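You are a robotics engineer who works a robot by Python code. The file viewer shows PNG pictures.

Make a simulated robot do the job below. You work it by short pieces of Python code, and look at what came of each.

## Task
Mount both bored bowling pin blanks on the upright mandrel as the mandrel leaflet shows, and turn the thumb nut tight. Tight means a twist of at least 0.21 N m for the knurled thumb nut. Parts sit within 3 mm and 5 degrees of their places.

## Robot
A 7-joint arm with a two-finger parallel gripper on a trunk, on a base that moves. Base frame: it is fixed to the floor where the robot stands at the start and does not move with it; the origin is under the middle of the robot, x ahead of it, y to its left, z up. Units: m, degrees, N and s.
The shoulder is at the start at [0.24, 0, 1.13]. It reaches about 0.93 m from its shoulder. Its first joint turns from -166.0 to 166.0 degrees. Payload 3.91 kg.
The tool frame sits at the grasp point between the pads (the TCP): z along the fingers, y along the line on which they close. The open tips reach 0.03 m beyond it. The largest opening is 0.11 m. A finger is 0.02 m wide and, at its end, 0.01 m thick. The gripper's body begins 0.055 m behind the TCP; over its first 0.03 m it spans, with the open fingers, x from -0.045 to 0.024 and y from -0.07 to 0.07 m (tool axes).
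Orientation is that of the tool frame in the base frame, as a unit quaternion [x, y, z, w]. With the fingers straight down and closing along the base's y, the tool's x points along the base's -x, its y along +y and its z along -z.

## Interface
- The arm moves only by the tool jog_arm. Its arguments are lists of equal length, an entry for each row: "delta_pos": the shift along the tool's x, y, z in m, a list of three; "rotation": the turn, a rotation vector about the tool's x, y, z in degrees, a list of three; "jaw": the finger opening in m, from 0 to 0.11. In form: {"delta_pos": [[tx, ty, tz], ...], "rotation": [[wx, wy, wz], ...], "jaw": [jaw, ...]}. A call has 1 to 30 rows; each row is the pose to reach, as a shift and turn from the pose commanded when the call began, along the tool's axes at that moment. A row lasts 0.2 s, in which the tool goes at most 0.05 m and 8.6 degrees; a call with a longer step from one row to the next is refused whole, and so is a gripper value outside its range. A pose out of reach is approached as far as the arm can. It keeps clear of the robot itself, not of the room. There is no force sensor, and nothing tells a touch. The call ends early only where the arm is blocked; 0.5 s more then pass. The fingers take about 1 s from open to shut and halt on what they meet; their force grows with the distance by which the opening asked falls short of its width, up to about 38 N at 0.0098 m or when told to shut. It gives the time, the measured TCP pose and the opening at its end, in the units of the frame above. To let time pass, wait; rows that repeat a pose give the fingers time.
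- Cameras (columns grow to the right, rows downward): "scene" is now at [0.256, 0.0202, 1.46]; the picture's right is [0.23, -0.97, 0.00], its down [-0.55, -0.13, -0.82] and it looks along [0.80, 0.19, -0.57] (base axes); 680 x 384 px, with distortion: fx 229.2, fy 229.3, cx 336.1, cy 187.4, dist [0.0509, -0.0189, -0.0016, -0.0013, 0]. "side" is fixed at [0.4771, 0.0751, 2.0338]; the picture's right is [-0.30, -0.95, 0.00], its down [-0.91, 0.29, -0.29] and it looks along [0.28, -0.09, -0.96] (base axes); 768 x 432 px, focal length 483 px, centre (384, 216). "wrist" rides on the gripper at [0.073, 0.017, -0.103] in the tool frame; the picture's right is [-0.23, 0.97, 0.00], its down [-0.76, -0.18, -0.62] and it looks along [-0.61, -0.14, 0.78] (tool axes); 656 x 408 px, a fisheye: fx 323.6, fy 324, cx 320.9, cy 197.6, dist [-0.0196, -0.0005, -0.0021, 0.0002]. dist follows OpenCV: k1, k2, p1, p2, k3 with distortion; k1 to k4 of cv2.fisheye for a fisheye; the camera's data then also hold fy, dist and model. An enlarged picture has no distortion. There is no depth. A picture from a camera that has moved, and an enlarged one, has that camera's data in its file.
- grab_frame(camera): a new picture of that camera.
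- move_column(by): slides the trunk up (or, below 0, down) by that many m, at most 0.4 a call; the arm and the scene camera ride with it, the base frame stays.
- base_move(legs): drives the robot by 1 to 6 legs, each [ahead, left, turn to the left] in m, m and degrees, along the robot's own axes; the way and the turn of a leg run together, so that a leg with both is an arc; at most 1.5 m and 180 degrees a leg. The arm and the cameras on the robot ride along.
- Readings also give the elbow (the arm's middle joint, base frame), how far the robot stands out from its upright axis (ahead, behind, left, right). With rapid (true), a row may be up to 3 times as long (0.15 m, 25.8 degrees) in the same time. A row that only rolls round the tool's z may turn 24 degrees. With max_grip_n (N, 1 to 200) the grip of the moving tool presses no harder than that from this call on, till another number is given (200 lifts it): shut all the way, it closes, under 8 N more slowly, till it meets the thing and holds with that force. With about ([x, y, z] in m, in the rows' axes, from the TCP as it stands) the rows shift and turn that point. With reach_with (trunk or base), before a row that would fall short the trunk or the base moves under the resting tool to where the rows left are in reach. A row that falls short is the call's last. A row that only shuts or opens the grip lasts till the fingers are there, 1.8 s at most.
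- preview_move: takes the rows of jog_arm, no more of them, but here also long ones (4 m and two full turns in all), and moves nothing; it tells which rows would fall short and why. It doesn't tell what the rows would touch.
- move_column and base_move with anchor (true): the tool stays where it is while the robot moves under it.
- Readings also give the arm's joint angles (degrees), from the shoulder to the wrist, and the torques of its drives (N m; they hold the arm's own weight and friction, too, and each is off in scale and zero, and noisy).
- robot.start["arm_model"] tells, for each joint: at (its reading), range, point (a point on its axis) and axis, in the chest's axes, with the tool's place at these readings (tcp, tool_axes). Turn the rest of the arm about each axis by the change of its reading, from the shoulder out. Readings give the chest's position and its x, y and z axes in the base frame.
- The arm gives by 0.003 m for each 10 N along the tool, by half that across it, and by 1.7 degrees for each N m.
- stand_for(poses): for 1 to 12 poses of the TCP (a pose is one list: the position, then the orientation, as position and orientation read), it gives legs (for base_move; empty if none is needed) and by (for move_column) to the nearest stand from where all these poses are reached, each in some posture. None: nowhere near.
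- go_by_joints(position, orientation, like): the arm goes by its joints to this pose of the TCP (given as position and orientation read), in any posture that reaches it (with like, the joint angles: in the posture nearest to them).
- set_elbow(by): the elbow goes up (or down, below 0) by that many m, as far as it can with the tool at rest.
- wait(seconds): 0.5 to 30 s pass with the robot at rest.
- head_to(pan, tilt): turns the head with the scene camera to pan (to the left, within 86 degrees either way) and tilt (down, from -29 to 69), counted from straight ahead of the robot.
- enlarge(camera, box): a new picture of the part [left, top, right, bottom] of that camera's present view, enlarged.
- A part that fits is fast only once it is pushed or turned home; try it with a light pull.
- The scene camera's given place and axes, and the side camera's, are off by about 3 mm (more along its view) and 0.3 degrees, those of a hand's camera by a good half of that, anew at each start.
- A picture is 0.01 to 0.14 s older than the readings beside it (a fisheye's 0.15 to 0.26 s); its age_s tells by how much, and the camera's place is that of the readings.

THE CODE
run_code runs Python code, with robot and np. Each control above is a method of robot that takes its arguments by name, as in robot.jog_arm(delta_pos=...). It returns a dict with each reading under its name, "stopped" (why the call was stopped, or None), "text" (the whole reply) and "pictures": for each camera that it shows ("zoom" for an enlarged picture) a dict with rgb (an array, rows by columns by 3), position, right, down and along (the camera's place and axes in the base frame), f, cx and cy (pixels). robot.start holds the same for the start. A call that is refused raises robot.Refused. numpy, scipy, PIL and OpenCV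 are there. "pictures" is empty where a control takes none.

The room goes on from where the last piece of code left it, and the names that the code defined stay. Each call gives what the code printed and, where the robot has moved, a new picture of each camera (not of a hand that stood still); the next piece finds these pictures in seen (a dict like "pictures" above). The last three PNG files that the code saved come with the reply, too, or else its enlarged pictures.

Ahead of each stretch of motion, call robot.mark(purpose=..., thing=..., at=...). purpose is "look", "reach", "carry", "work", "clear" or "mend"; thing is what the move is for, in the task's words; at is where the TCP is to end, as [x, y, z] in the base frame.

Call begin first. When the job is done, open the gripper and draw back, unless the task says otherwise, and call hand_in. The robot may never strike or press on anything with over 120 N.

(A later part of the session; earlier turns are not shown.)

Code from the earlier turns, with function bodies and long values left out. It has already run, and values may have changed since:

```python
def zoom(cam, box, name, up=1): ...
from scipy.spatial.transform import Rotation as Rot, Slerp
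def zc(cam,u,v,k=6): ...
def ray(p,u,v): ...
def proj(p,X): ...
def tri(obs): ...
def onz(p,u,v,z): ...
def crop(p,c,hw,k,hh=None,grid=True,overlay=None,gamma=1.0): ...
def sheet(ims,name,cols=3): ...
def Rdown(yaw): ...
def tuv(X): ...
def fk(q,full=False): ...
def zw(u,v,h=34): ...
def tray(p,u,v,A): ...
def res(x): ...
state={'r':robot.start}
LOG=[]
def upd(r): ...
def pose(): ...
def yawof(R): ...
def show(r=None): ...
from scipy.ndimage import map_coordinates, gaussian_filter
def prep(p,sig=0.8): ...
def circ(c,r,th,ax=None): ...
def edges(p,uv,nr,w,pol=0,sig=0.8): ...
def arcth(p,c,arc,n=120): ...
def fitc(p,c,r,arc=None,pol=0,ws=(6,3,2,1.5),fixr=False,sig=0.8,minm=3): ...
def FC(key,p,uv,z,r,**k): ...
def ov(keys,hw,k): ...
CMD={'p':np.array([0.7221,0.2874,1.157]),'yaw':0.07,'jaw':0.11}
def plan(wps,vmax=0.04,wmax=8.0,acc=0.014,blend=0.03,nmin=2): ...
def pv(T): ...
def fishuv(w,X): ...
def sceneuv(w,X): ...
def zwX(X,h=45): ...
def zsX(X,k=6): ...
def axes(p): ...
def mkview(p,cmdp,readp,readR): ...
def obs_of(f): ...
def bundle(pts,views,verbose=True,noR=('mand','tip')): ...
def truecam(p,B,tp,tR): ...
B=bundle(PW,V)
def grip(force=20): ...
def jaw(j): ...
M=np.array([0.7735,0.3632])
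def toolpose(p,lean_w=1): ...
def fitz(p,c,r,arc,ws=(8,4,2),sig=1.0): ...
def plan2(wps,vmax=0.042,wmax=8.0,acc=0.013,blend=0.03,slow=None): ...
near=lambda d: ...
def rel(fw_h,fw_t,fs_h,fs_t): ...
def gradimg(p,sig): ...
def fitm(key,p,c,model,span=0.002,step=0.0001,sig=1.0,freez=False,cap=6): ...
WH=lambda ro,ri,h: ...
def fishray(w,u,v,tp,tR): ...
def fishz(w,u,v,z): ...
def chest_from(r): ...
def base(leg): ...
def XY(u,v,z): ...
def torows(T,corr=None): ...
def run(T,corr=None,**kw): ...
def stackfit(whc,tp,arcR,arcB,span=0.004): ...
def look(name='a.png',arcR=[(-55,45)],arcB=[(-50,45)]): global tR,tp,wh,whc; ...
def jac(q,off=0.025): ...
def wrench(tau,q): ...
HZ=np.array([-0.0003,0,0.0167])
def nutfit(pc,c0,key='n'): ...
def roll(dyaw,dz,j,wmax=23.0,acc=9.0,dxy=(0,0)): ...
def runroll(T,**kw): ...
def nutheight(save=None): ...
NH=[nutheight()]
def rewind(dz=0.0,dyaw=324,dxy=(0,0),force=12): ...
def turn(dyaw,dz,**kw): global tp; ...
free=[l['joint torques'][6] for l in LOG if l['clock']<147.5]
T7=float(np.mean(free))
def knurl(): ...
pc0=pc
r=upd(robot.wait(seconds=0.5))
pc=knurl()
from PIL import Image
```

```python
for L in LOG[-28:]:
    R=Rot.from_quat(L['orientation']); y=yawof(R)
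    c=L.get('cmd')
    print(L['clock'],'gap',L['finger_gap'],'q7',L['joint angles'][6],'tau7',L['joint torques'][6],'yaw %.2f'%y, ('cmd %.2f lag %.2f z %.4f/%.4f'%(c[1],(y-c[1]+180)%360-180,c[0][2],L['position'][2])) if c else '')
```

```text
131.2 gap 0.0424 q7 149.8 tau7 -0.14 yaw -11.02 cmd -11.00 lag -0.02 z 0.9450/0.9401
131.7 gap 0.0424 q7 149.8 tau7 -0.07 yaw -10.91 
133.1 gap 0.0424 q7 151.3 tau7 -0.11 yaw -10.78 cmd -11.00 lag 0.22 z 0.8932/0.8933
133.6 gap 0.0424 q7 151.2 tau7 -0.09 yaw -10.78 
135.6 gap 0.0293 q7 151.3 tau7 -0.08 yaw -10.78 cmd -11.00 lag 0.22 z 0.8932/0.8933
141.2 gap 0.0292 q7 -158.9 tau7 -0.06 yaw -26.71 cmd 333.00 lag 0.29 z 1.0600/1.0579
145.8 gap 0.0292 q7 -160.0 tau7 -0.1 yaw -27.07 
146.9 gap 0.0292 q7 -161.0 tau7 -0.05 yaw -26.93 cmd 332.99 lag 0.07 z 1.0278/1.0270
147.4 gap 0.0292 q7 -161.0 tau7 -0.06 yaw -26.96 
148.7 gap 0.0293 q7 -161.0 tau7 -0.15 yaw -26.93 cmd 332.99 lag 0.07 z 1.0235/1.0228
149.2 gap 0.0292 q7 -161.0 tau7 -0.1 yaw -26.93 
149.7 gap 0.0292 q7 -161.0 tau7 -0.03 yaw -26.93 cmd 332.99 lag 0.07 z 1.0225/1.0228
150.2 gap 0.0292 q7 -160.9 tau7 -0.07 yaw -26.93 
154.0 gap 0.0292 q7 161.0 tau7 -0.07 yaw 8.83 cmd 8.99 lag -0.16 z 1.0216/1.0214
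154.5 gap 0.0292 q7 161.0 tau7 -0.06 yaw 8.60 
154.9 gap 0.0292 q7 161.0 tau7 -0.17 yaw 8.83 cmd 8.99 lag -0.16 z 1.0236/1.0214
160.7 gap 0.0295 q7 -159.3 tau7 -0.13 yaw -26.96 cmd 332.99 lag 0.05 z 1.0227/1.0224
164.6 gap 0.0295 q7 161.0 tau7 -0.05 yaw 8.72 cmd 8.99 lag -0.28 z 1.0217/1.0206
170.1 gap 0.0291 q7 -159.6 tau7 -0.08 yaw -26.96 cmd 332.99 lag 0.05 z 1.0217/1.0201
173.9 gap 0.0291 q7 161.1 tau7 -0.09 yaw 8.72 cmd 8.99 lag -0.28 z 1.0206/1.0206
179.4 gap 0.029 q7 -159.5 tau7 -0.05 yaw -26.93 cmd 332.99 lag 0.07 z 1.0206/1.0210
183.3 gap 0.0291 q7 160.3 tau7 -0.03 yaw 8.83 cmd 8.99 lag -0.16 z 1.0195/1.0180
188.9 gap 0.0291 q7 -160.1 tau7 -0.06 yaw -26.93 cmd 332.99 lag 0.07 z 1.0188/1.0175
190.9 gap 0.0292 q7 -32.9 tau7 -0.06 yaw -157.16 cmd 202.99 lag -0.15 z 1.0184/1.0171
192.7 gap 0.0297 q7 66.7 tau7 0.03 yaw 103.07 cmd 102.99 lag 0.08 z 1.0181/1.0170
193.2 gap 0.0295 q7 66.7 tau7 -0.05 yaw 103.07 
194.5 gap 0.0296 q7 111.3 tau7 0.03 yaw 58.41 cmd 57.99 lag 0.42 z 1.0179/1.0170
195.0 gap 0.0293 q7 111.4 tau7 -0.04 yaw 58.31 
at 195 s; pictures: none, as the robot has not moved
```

```python
J=0.018
p=CMD['p'].copy(); y=CMD['yaw']
T=np.array([np.r_[p,y,J]]+[np.r_[p,y-d,J] for d in (2,6,10,14,16.9)])
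r=run(T,max_grip_n=24)
print('tau7-T7',r['joint torques'][6]-T7,'lag',yawof(Rot.from_quat(r['orientation']))-CMD['yaw'])
r=upd(robot.wait(seconds=0.5)); print(r['joint torques'][6]-T7,'lag',yawof(Rot.from_quat(r['orientation']))-CMD['yaw'],r['finger_gap'])
pc0=pc; pc=knurl()
Image.fromarray(np.hstack([pc0['rgb'],pc['rgb']])).save('cmp.png')
```

```text
t 196.8 pos [0.7734, 0.3654, 1.0169] yaw 41.69 lean [-0.17 -0.19] gap 0.029 stop None
  q [-113.1, 92.9, 76.9, 122.8, 80.2, 99.4, 127.8] tau [0.63, 13.36, -8.16, -0.68, 0.08, 0.25, 0.23] elbow [0.4189, 0.3973, 1.1585] base [0.291, 0.0518, 0.5] chest [0.4281, 0.0525, 1.1312]
  err mm [ 0.5  1.6 -1. ] rows 6
tau7-T7 0.31651162790697673 lag 0.5940420967510534
0.2665116279069767 lag 0.2725498940139204 0.029
n [ 772.74  363.82 1000.79] mad 0.57 n 120/120
teeth 33 phase deg -0.91 of 10.91
at 197 s; pictures: scene, wrist, side, cmp.png
```

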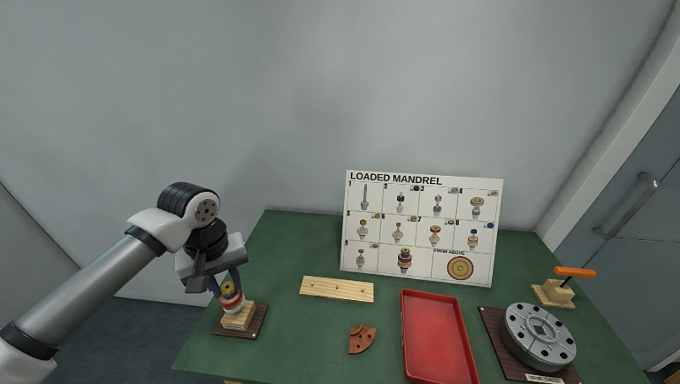

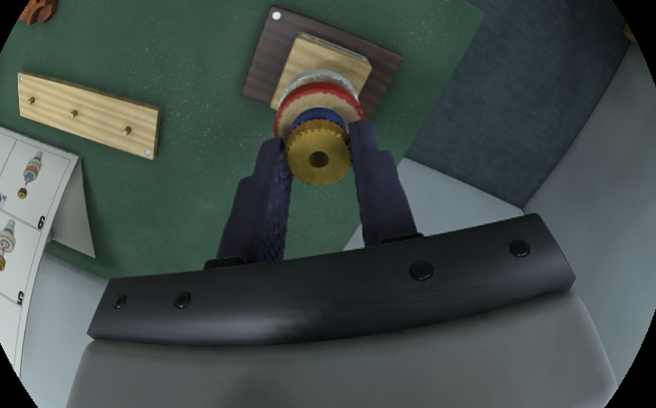

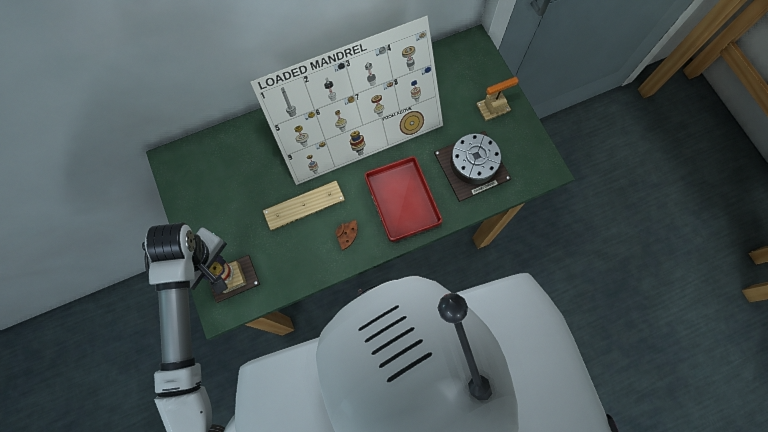

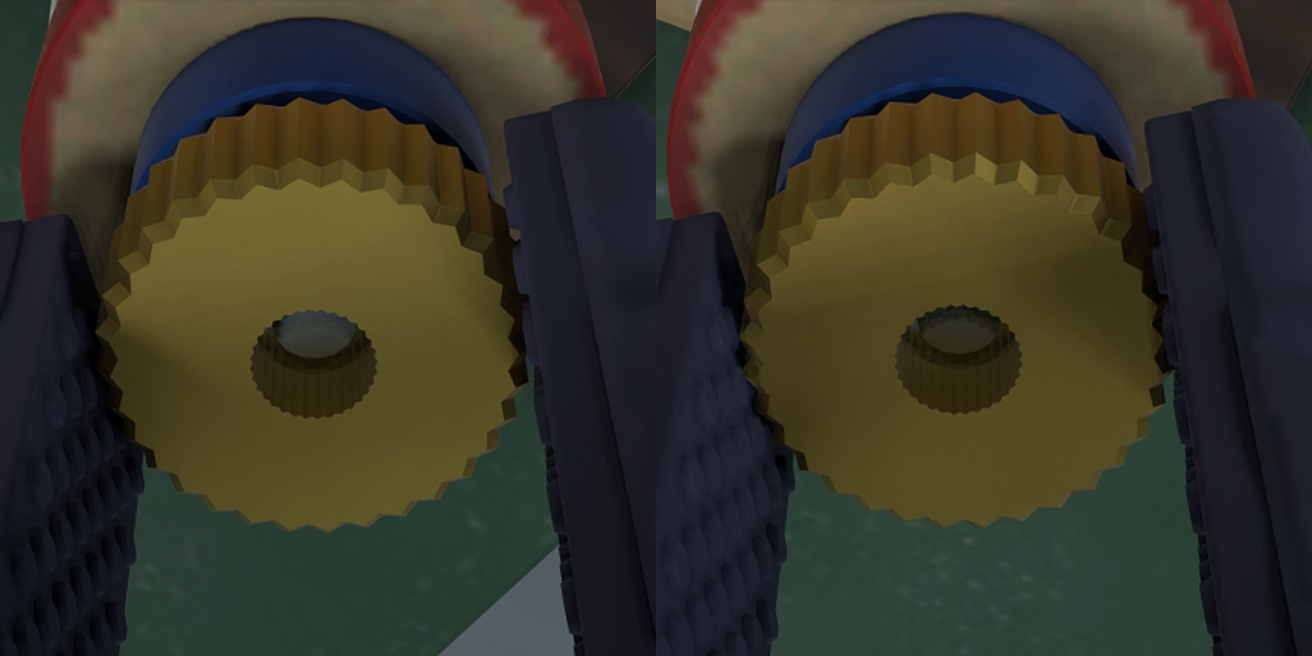

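```python
p=CMD['p'].copy(); y=CMD['yaw']
T=np.array([np.r_[p,y-d,J] for d in (0.5,2.5,5,7,8.4)])
r=run(T,max_grip_n=33)
print('tau7-T7',r['joint torques'][6]-T7,'lag',yawof(Rot.from_quat(r['orientation']))-CMD['yaw'],wrench(r['joint torques'],r['joint angles']).round(2))
pc0=pc; pc=knurl()
Image.fromarray(np.hstack([pc0['rgb'],pc['rgb']])).save('cmp.png')
sh=zsX([M[0],M[1],0.98]); Image.fromarray(sh['rgb']).save('sc.png')
```

```text
t 198.6 pos [0.7731, 0.3651, 1.0169] yaw 33.24 lean [ 0.03 -0.11] gap 0.029 stop None
  q [-113.9, 96.2, 78.5, 122.9, 78.4, 96.1, 136.9] tau [0.76, 12.98, -7.98, -1.59, 0.11, 0.25, 0.15] elbow [0.4146, 0.3899, 1.179] base [0.2909, 0.0518, 0.5] chest [0.4297, 0.0508, 1.1307]
  err mm [ 0.2  1.3 -1. ] rows 5
tau7-T7 0.23651162790697672 lag 0.5503308783913567 [-0.56  0.28 -0.49  0.04  0.07 -0.24]
n [ 773.16  364.15 1001.01] mad 0.57 n 120/120
teeth 32 phase deg -1.17 of 11.25
at 199 s; pictures: scene, wrist, side, cmp.png, sc.png
```

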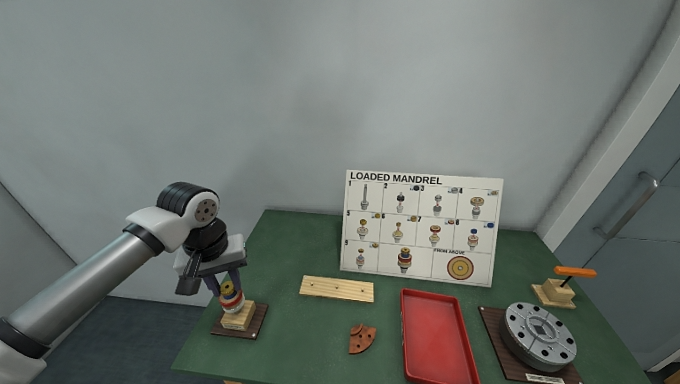

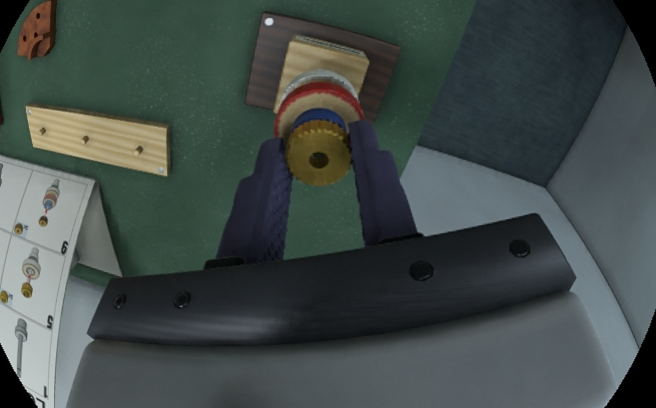

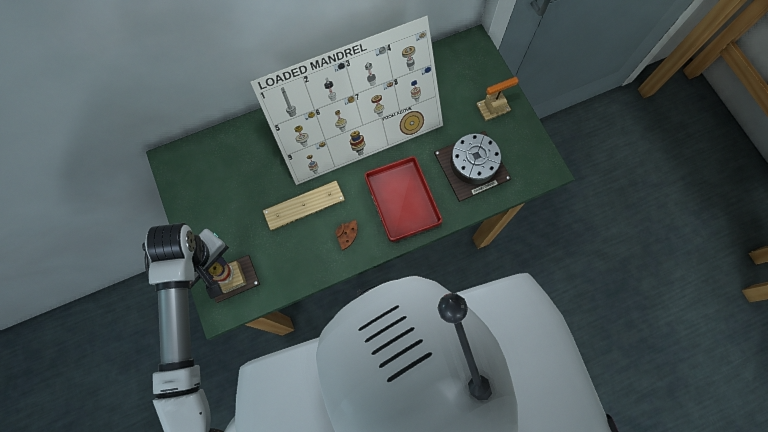

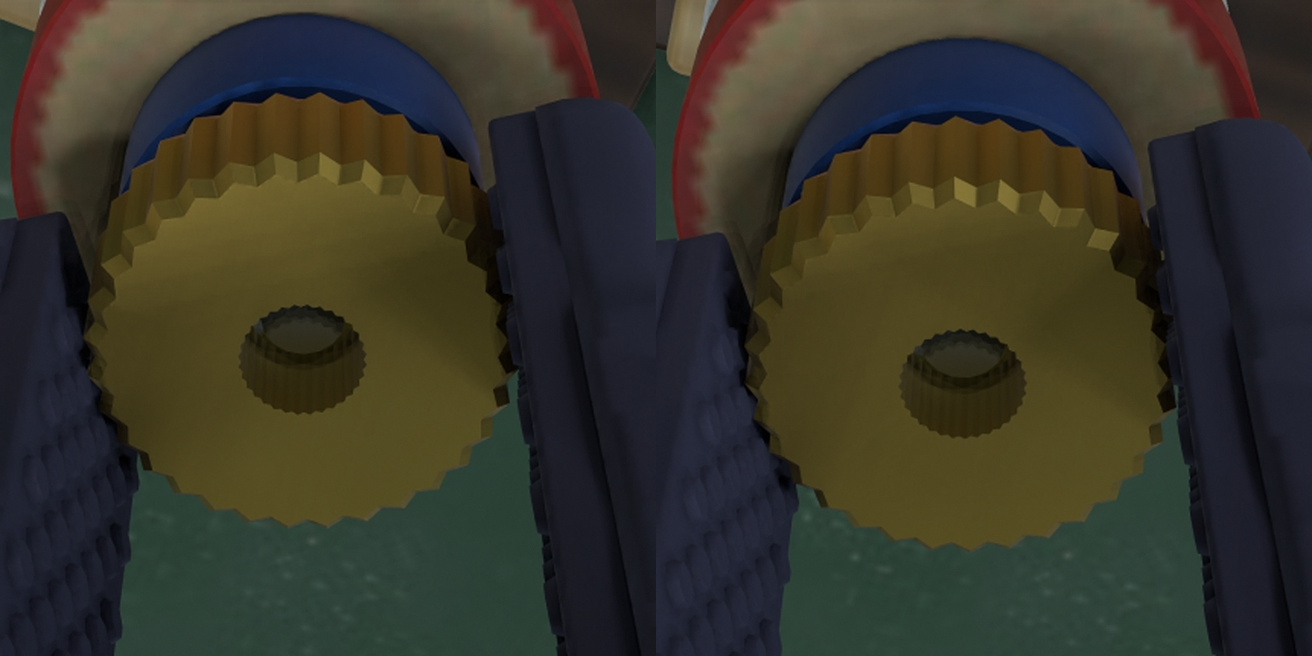

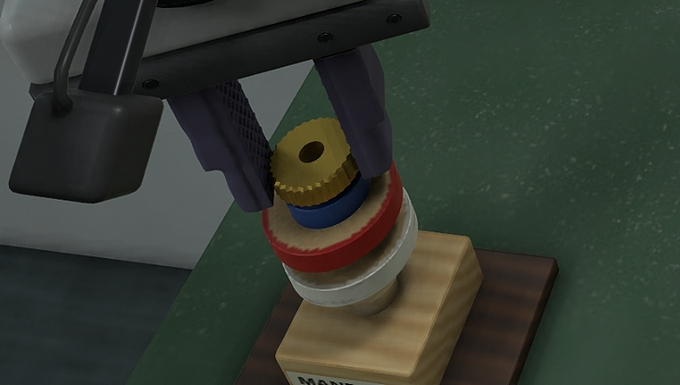

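```python
try:
    tp=np.array(state['r']['position']); print(nutheight('nh.png'))
except Exception as e: print(e)
a=robot.enlarge(camera='scene',box=[335,225,449,289])['pictures']['zoom']; Image.fromarray(a['rgb']).resize((1360,768),Image.LANCZOS).save('lf.png')
a=robot.enlarge(camera='wrist',box=[0,140,110,250])['pictures']['zoom']; Image.fromarray(a['rgb']).save('lf2.png')
print(HZ,NH)
```

```text
sb [775.29 369.15 973.7 ] mad 0.16 n 74/74
sn [ 775.76  369.34 1000.2 ] mad 0.10 n 84/84
nut top z 1000.96  lateral 0.01
1.0009573383236265
[-0.0003  0.      0.0167] [np.float64(1.0048715574361304), np.float64(1.0037741177387771), np.float64(1.0026695364412703), np.float64(1.0015672278271472)]
at 199 s; pictures: nh.png, lf.png, lf2.png
```

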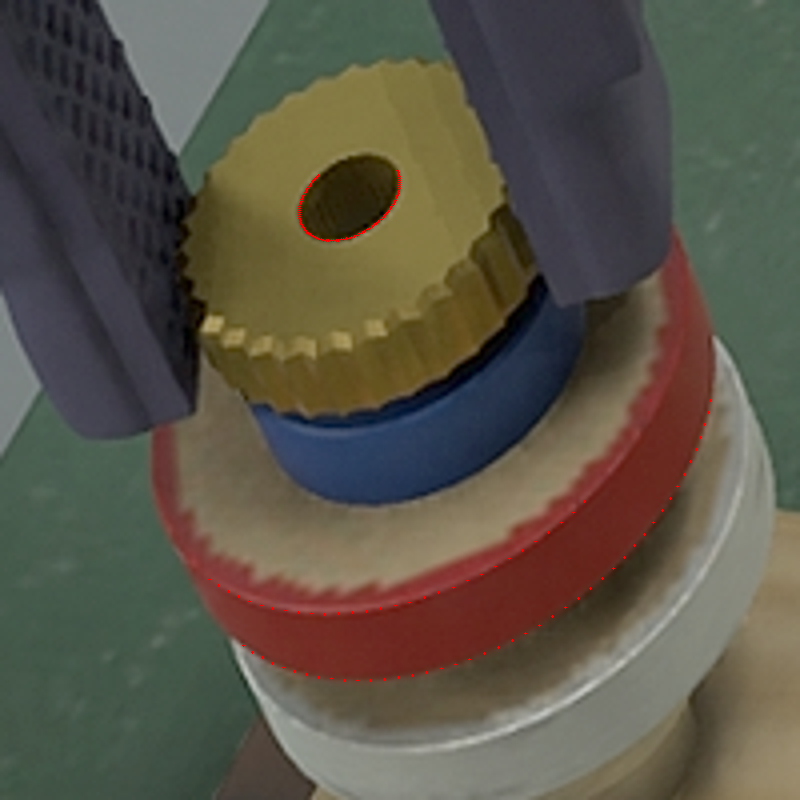

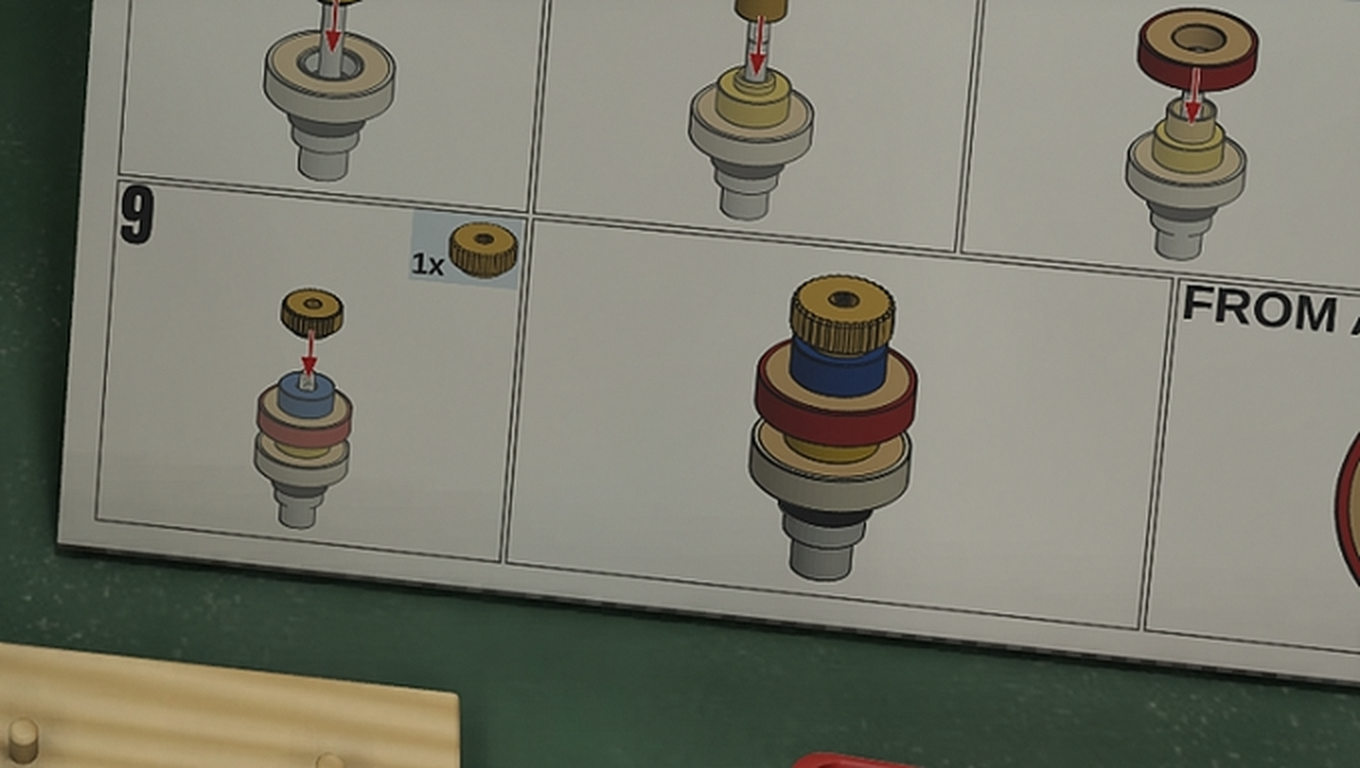

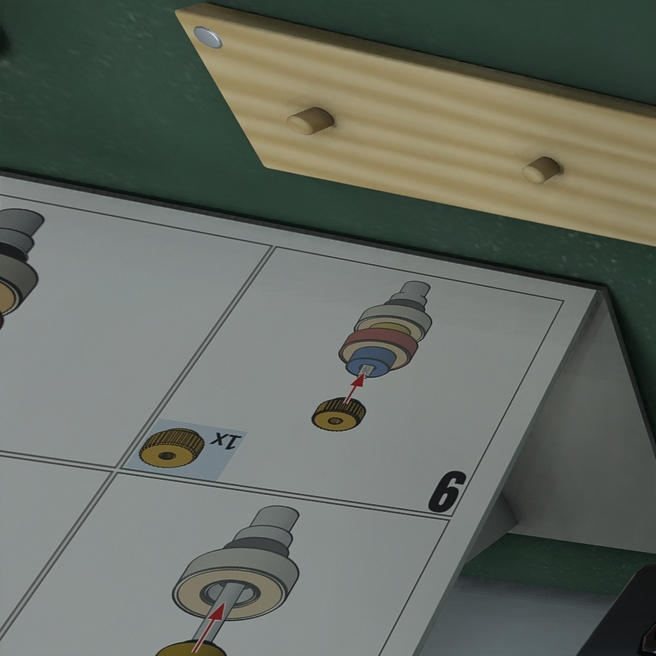

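```python
J=0.0
p=CMD['p'].copy(); y=CMD['yaw']
T=np.array([np.r_[p,y,J]]+[np.r_[p,y-d,J] for d in (2,6,11,15,16.9)])
r=run(T,max_grip_n=200)
print('tau7-T7',r['joint torques'][6]-T7,'lag',yawof(Rot.from_quat(r['orientation']))-CMD['yaw'],wrench(r['joint torques'],r['joint angles']).round(2))
pc0=pc; pc=knurl()
Image.fromarray(np.hstack([pc0['rgb'],pc['rgb']])).save('cmp.png')
tp=np.array(state['r']['position']); print(nutheight('nh.png'))
```

```text
t 200.1 pos [0.773, 0.365, 1.0169] yaw 16.68 lean [ 0.02 -0.11] gap 0.0288 stop None
  q [-113.6, 94.9, 77.8, 122.9, 79.1, 97.4, 153.2] tau [0.47, 12.43, -7.37, -0.36, 0.09, 0.15, 0.35] elbow [0.4171, 0.3955, 1.1679] base [0.2909, 0.0518, 0.5] chest [0.4296, 0.0508, 1.1308]
  err mm [ 0.1  1.2 -1. ] rows 6
tau7-T7 0.43651162790697673 lag 0.8872872926851016 [-0.76 -0.01 -2.89  0.1  -0.05 -0.44]
n [ 773.04  364.11 1000.94] mad 0.54 n 120/120
teeth 29 phase deg 6.13 of 12.41
sb [775.28 368.8  973.7 ] mad 0.45 n 74/74
sn [ 775.71  369.29 1000.2 ] mad 0.12 n 84/84
nut top z 1001.22  lateral 0.22
1.0012190936000047
at 200 s; pictures: scene, wrist, side, cmp.png, nh.png
```

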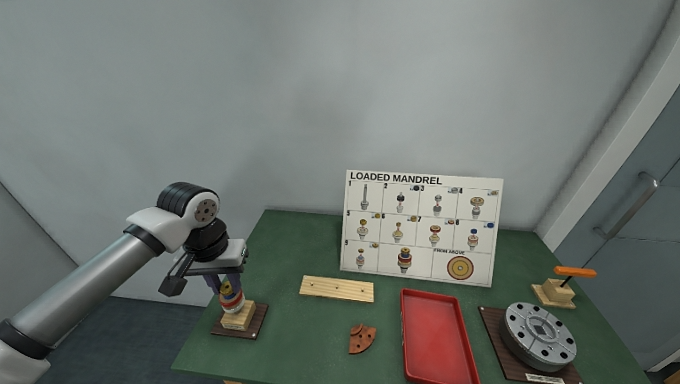

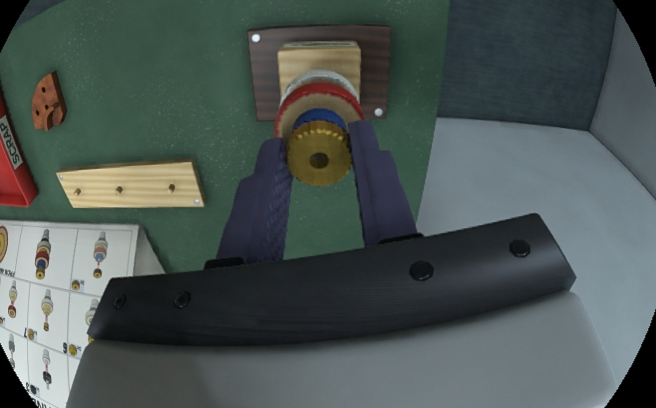

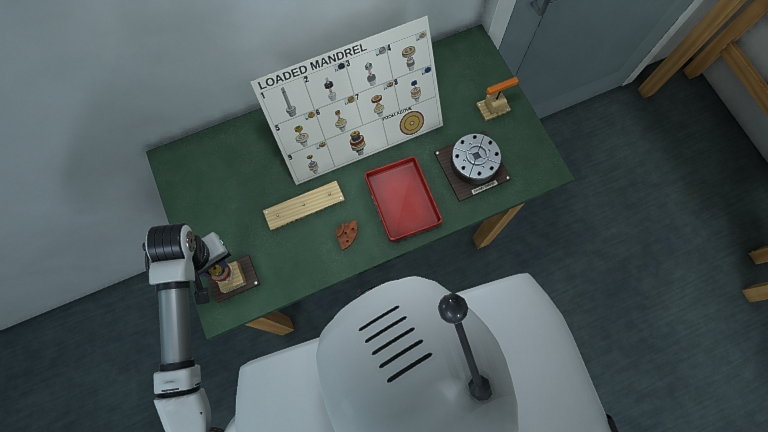

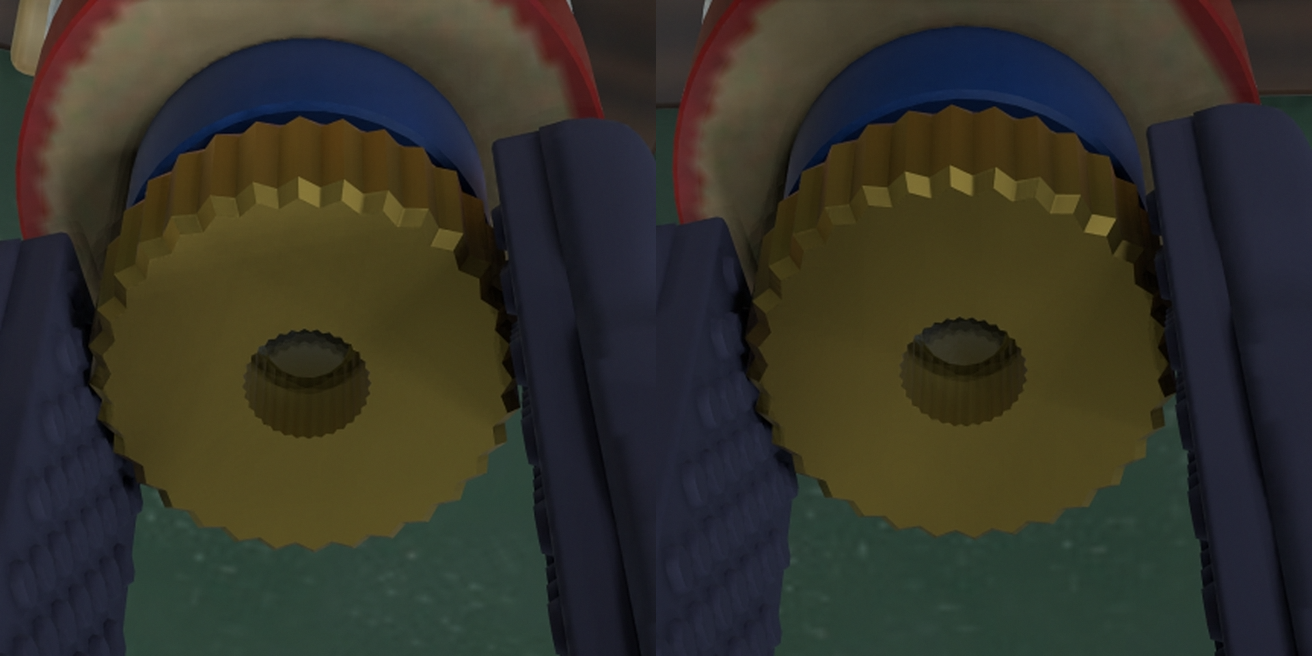

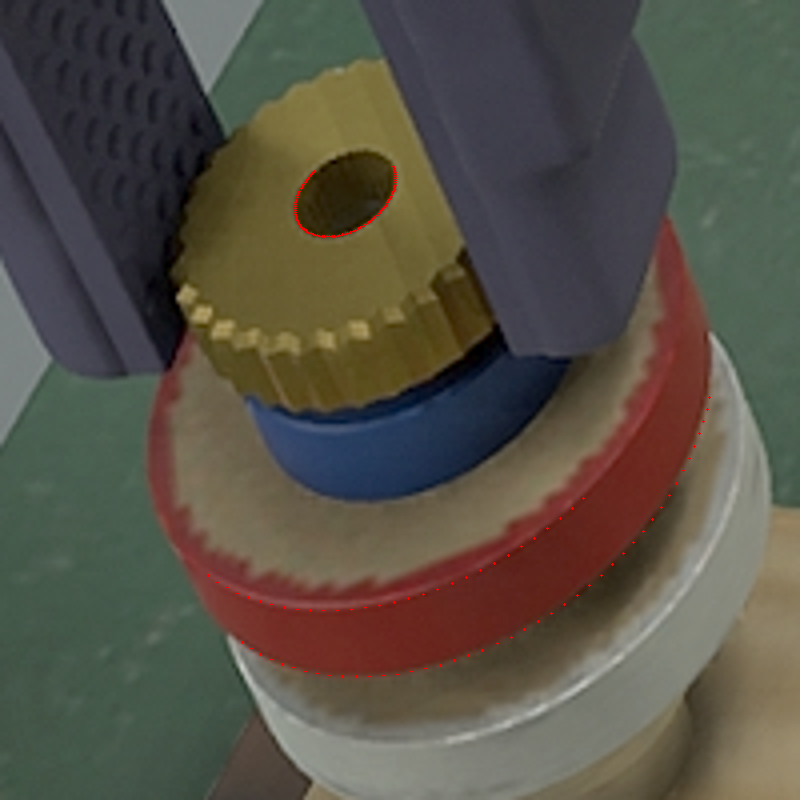

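```python
p=CMD['p'].copy(); y=CMD['yaw']
end=np.array([0.70,0.35,1.14])
save=dict(CMD); CMD['jaw']=0.05
T=plan2(wps=[(p+[0,0,0.055],y,0.05),(end,y,0.05)])
CMD.update(save)
T=np.vstack([np.r_[p,y,0.05],T]); print(T.round(4))
pv=robot.preview_move(**torows(T)); print(pv['text'])
```

```text
[[ 0.7729  0.3638  1.0179 15.7944  0.05  ]
 [ 0.7729  0.3638  1.0271 15.7944  0.05  ]
 [ 0.7729  0.3638  1.0473 15.7944  0.05  ]
 [ 0.7643  0.3622  1.0769 15.7944  0.05  ]
 [ 0.7389  0.3574  1.1042 15.7944  0.05  ]
 [ 0.7179  0.3534  1.1235 15.7944  0.05  ]
 [ 0.7049  0.3509  1.1355 15.7944  0.05  ]
 [ 0.7     0.35    1.14   15.7944  0.05  ]]
would fall short: row 7, 8 (row 7: the arm would meet the robot's body; short by 0.018 m and 0.0 degrees; another posture of the arm reaches the last pose; with reach_with the robot looks for a place from which the rows are in reach)
at 200 s; pictures: scene, wrist, side
```

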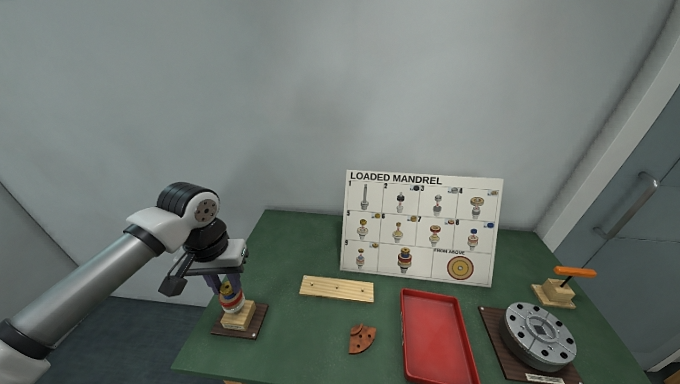

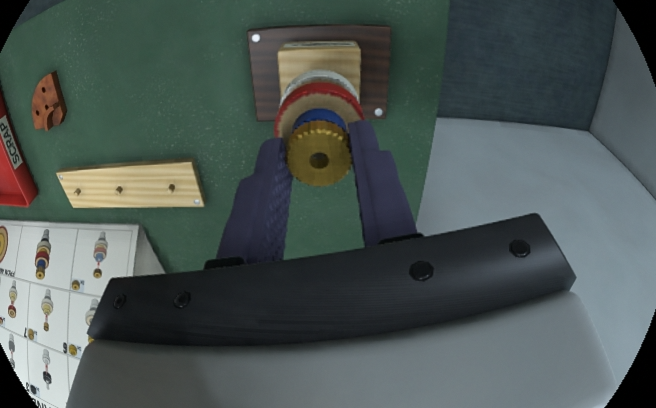

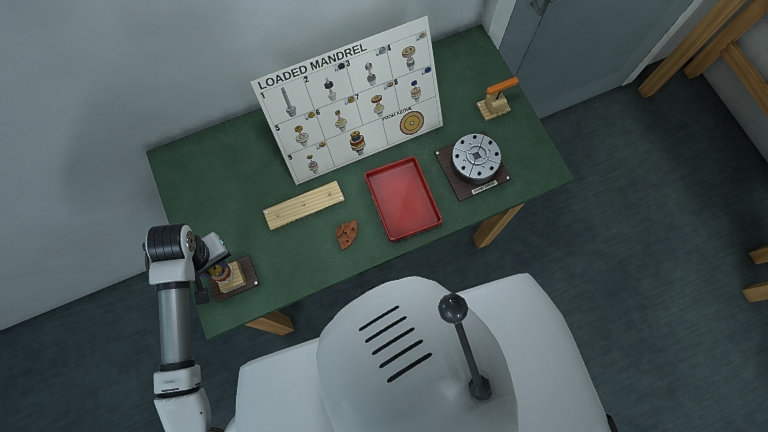

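```python
ok=None
for end in ([0.773,0.40,1.15],[0.773,0.364,1.15],[0.78,0.42,1.14]):
    end=np.array(end)
    save=dict(CMD); CMD['jaw']=0.05
    T=plan2(wps=[(p+[0,0,0.06],y,0.05),(end,y,0.05)])
    CMD.update(save)
    T=np.vstack([np.r_[p,y,0.05],T])
    pv=robot.preview_move(**torows(T)); print(end,pv['text'])
    if 'would fall short' not in pv['text']:
        ok=(end,T); break
if ok:
    robot.mark(purpose="clear",thing="knurled thumb nut",at=[float(x) for x in ok[0]])
    r=run(ok[1])
    sh=zsX([M[0],M[1],0.965]); Image.fromarray(sh['rgb']).resize((1360,768),Image.LANCZOS).save('sc.png')
    tp=np.array([0.773,0.364,1.017]); print(nutheight('nh.png'))
    a=zc('side',222,273); Image.fromarray(a['rgb']).save('sd.png')
```

```text
[0.773 0.4   1.15 ] every row is in reach
t 202.5 pos [0.7726, 0.4013, 1.1493] yaw 15.98 lean [-0.08 -0.24] gap 0.0498 stop None
  q [-111.4, 104.6, 65.7, 107.7, 67.6, 107.5, 161.3] tau [0.74, 14.32, -7.73, -2.09, 0.05, 0.09, -0.07] elbow [0.4325, 0.3804, 1.2309] base [0.2909, 0.0518, 0.5] chest [0.4294, 0.052, 1.1276]
  err mm [-0.4  1.3 -0.7] rows 8
sb [775.24 368.98 973.7 ] mad 0.17 n 74/74
sn [ 775.62  369.13 1000.3 ] mad 0.08 n 84/84
nut top z 1000.94  lateral 0.06
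1.000941722560988
at 203 s; pictures: scene, wrist, side, sc.png, nh.png, sd.png
```

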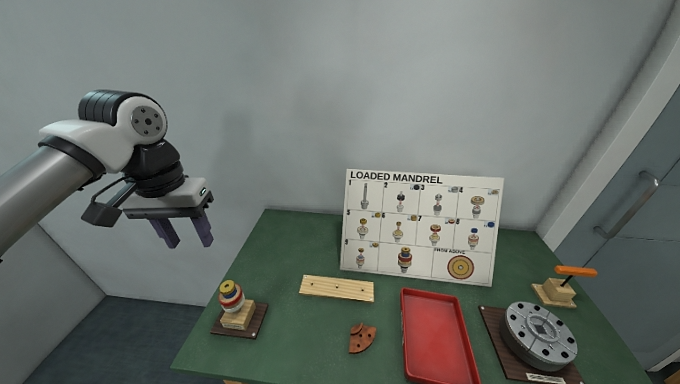

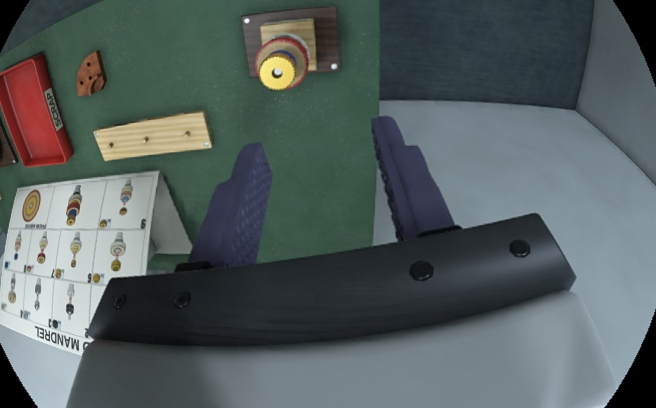

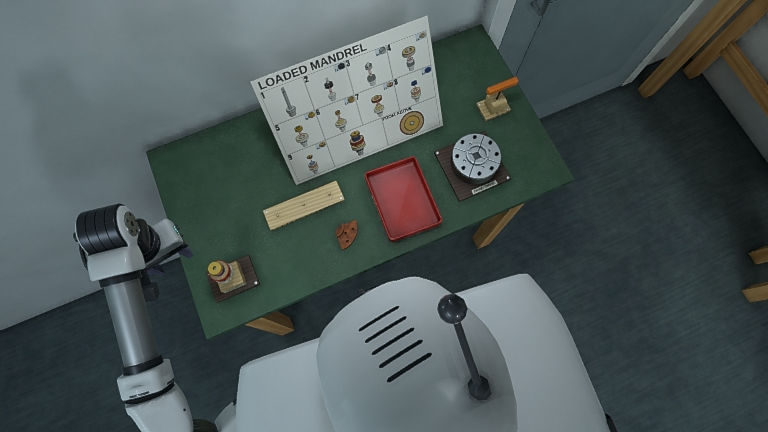

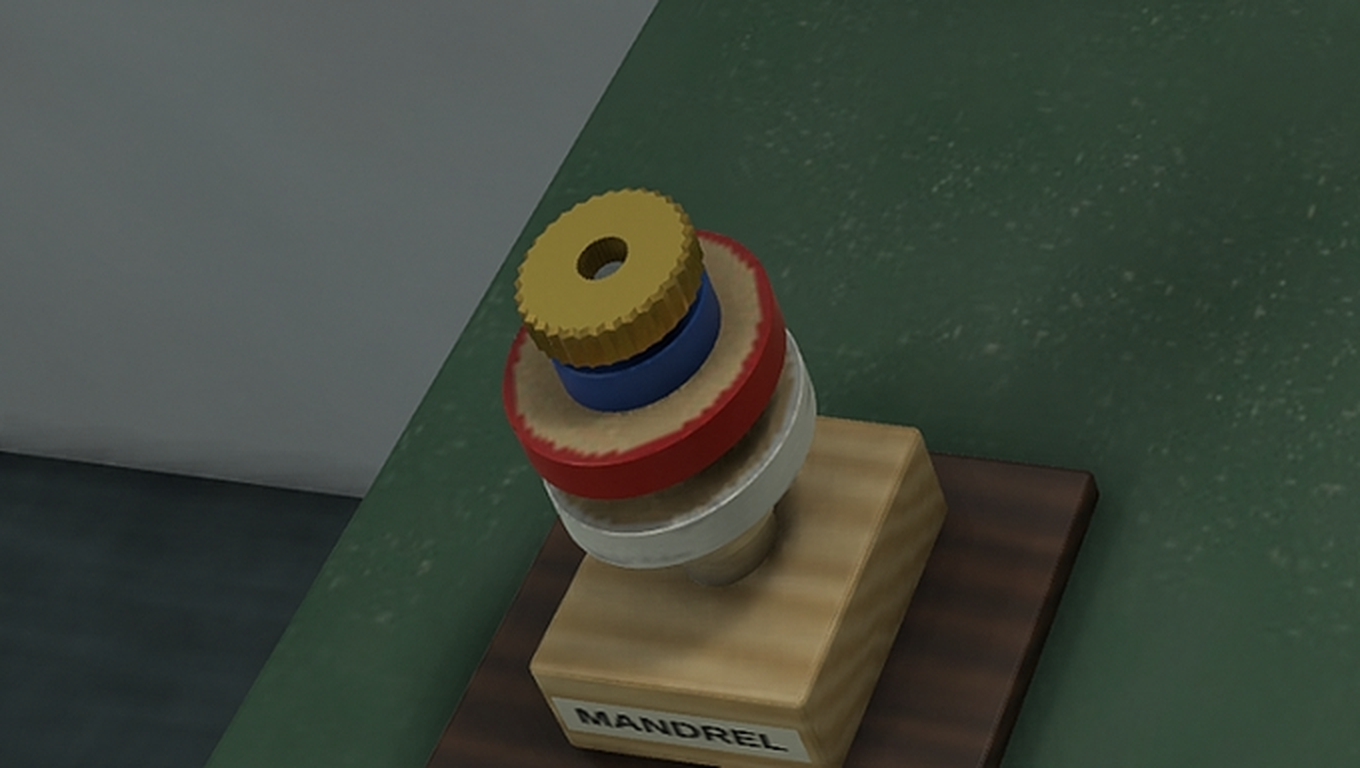

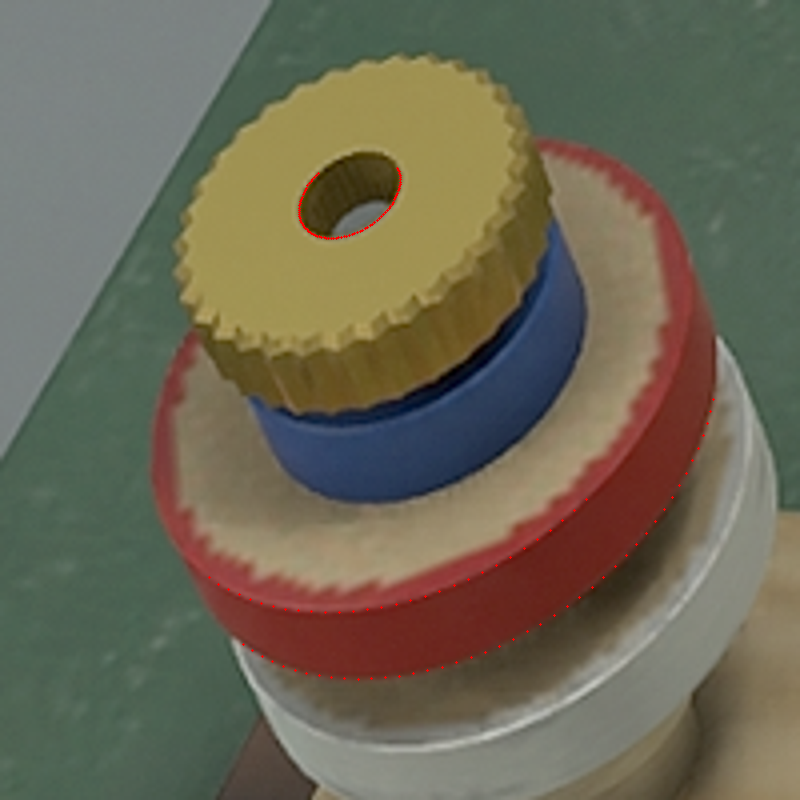

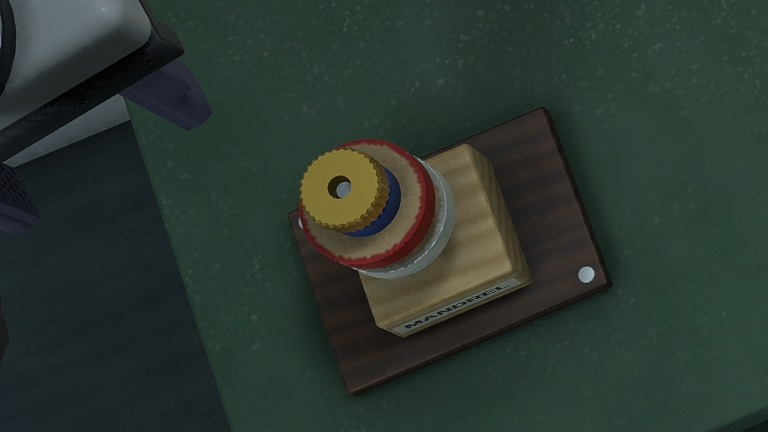

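Request:
hand_in()

```text
Handed in.
```

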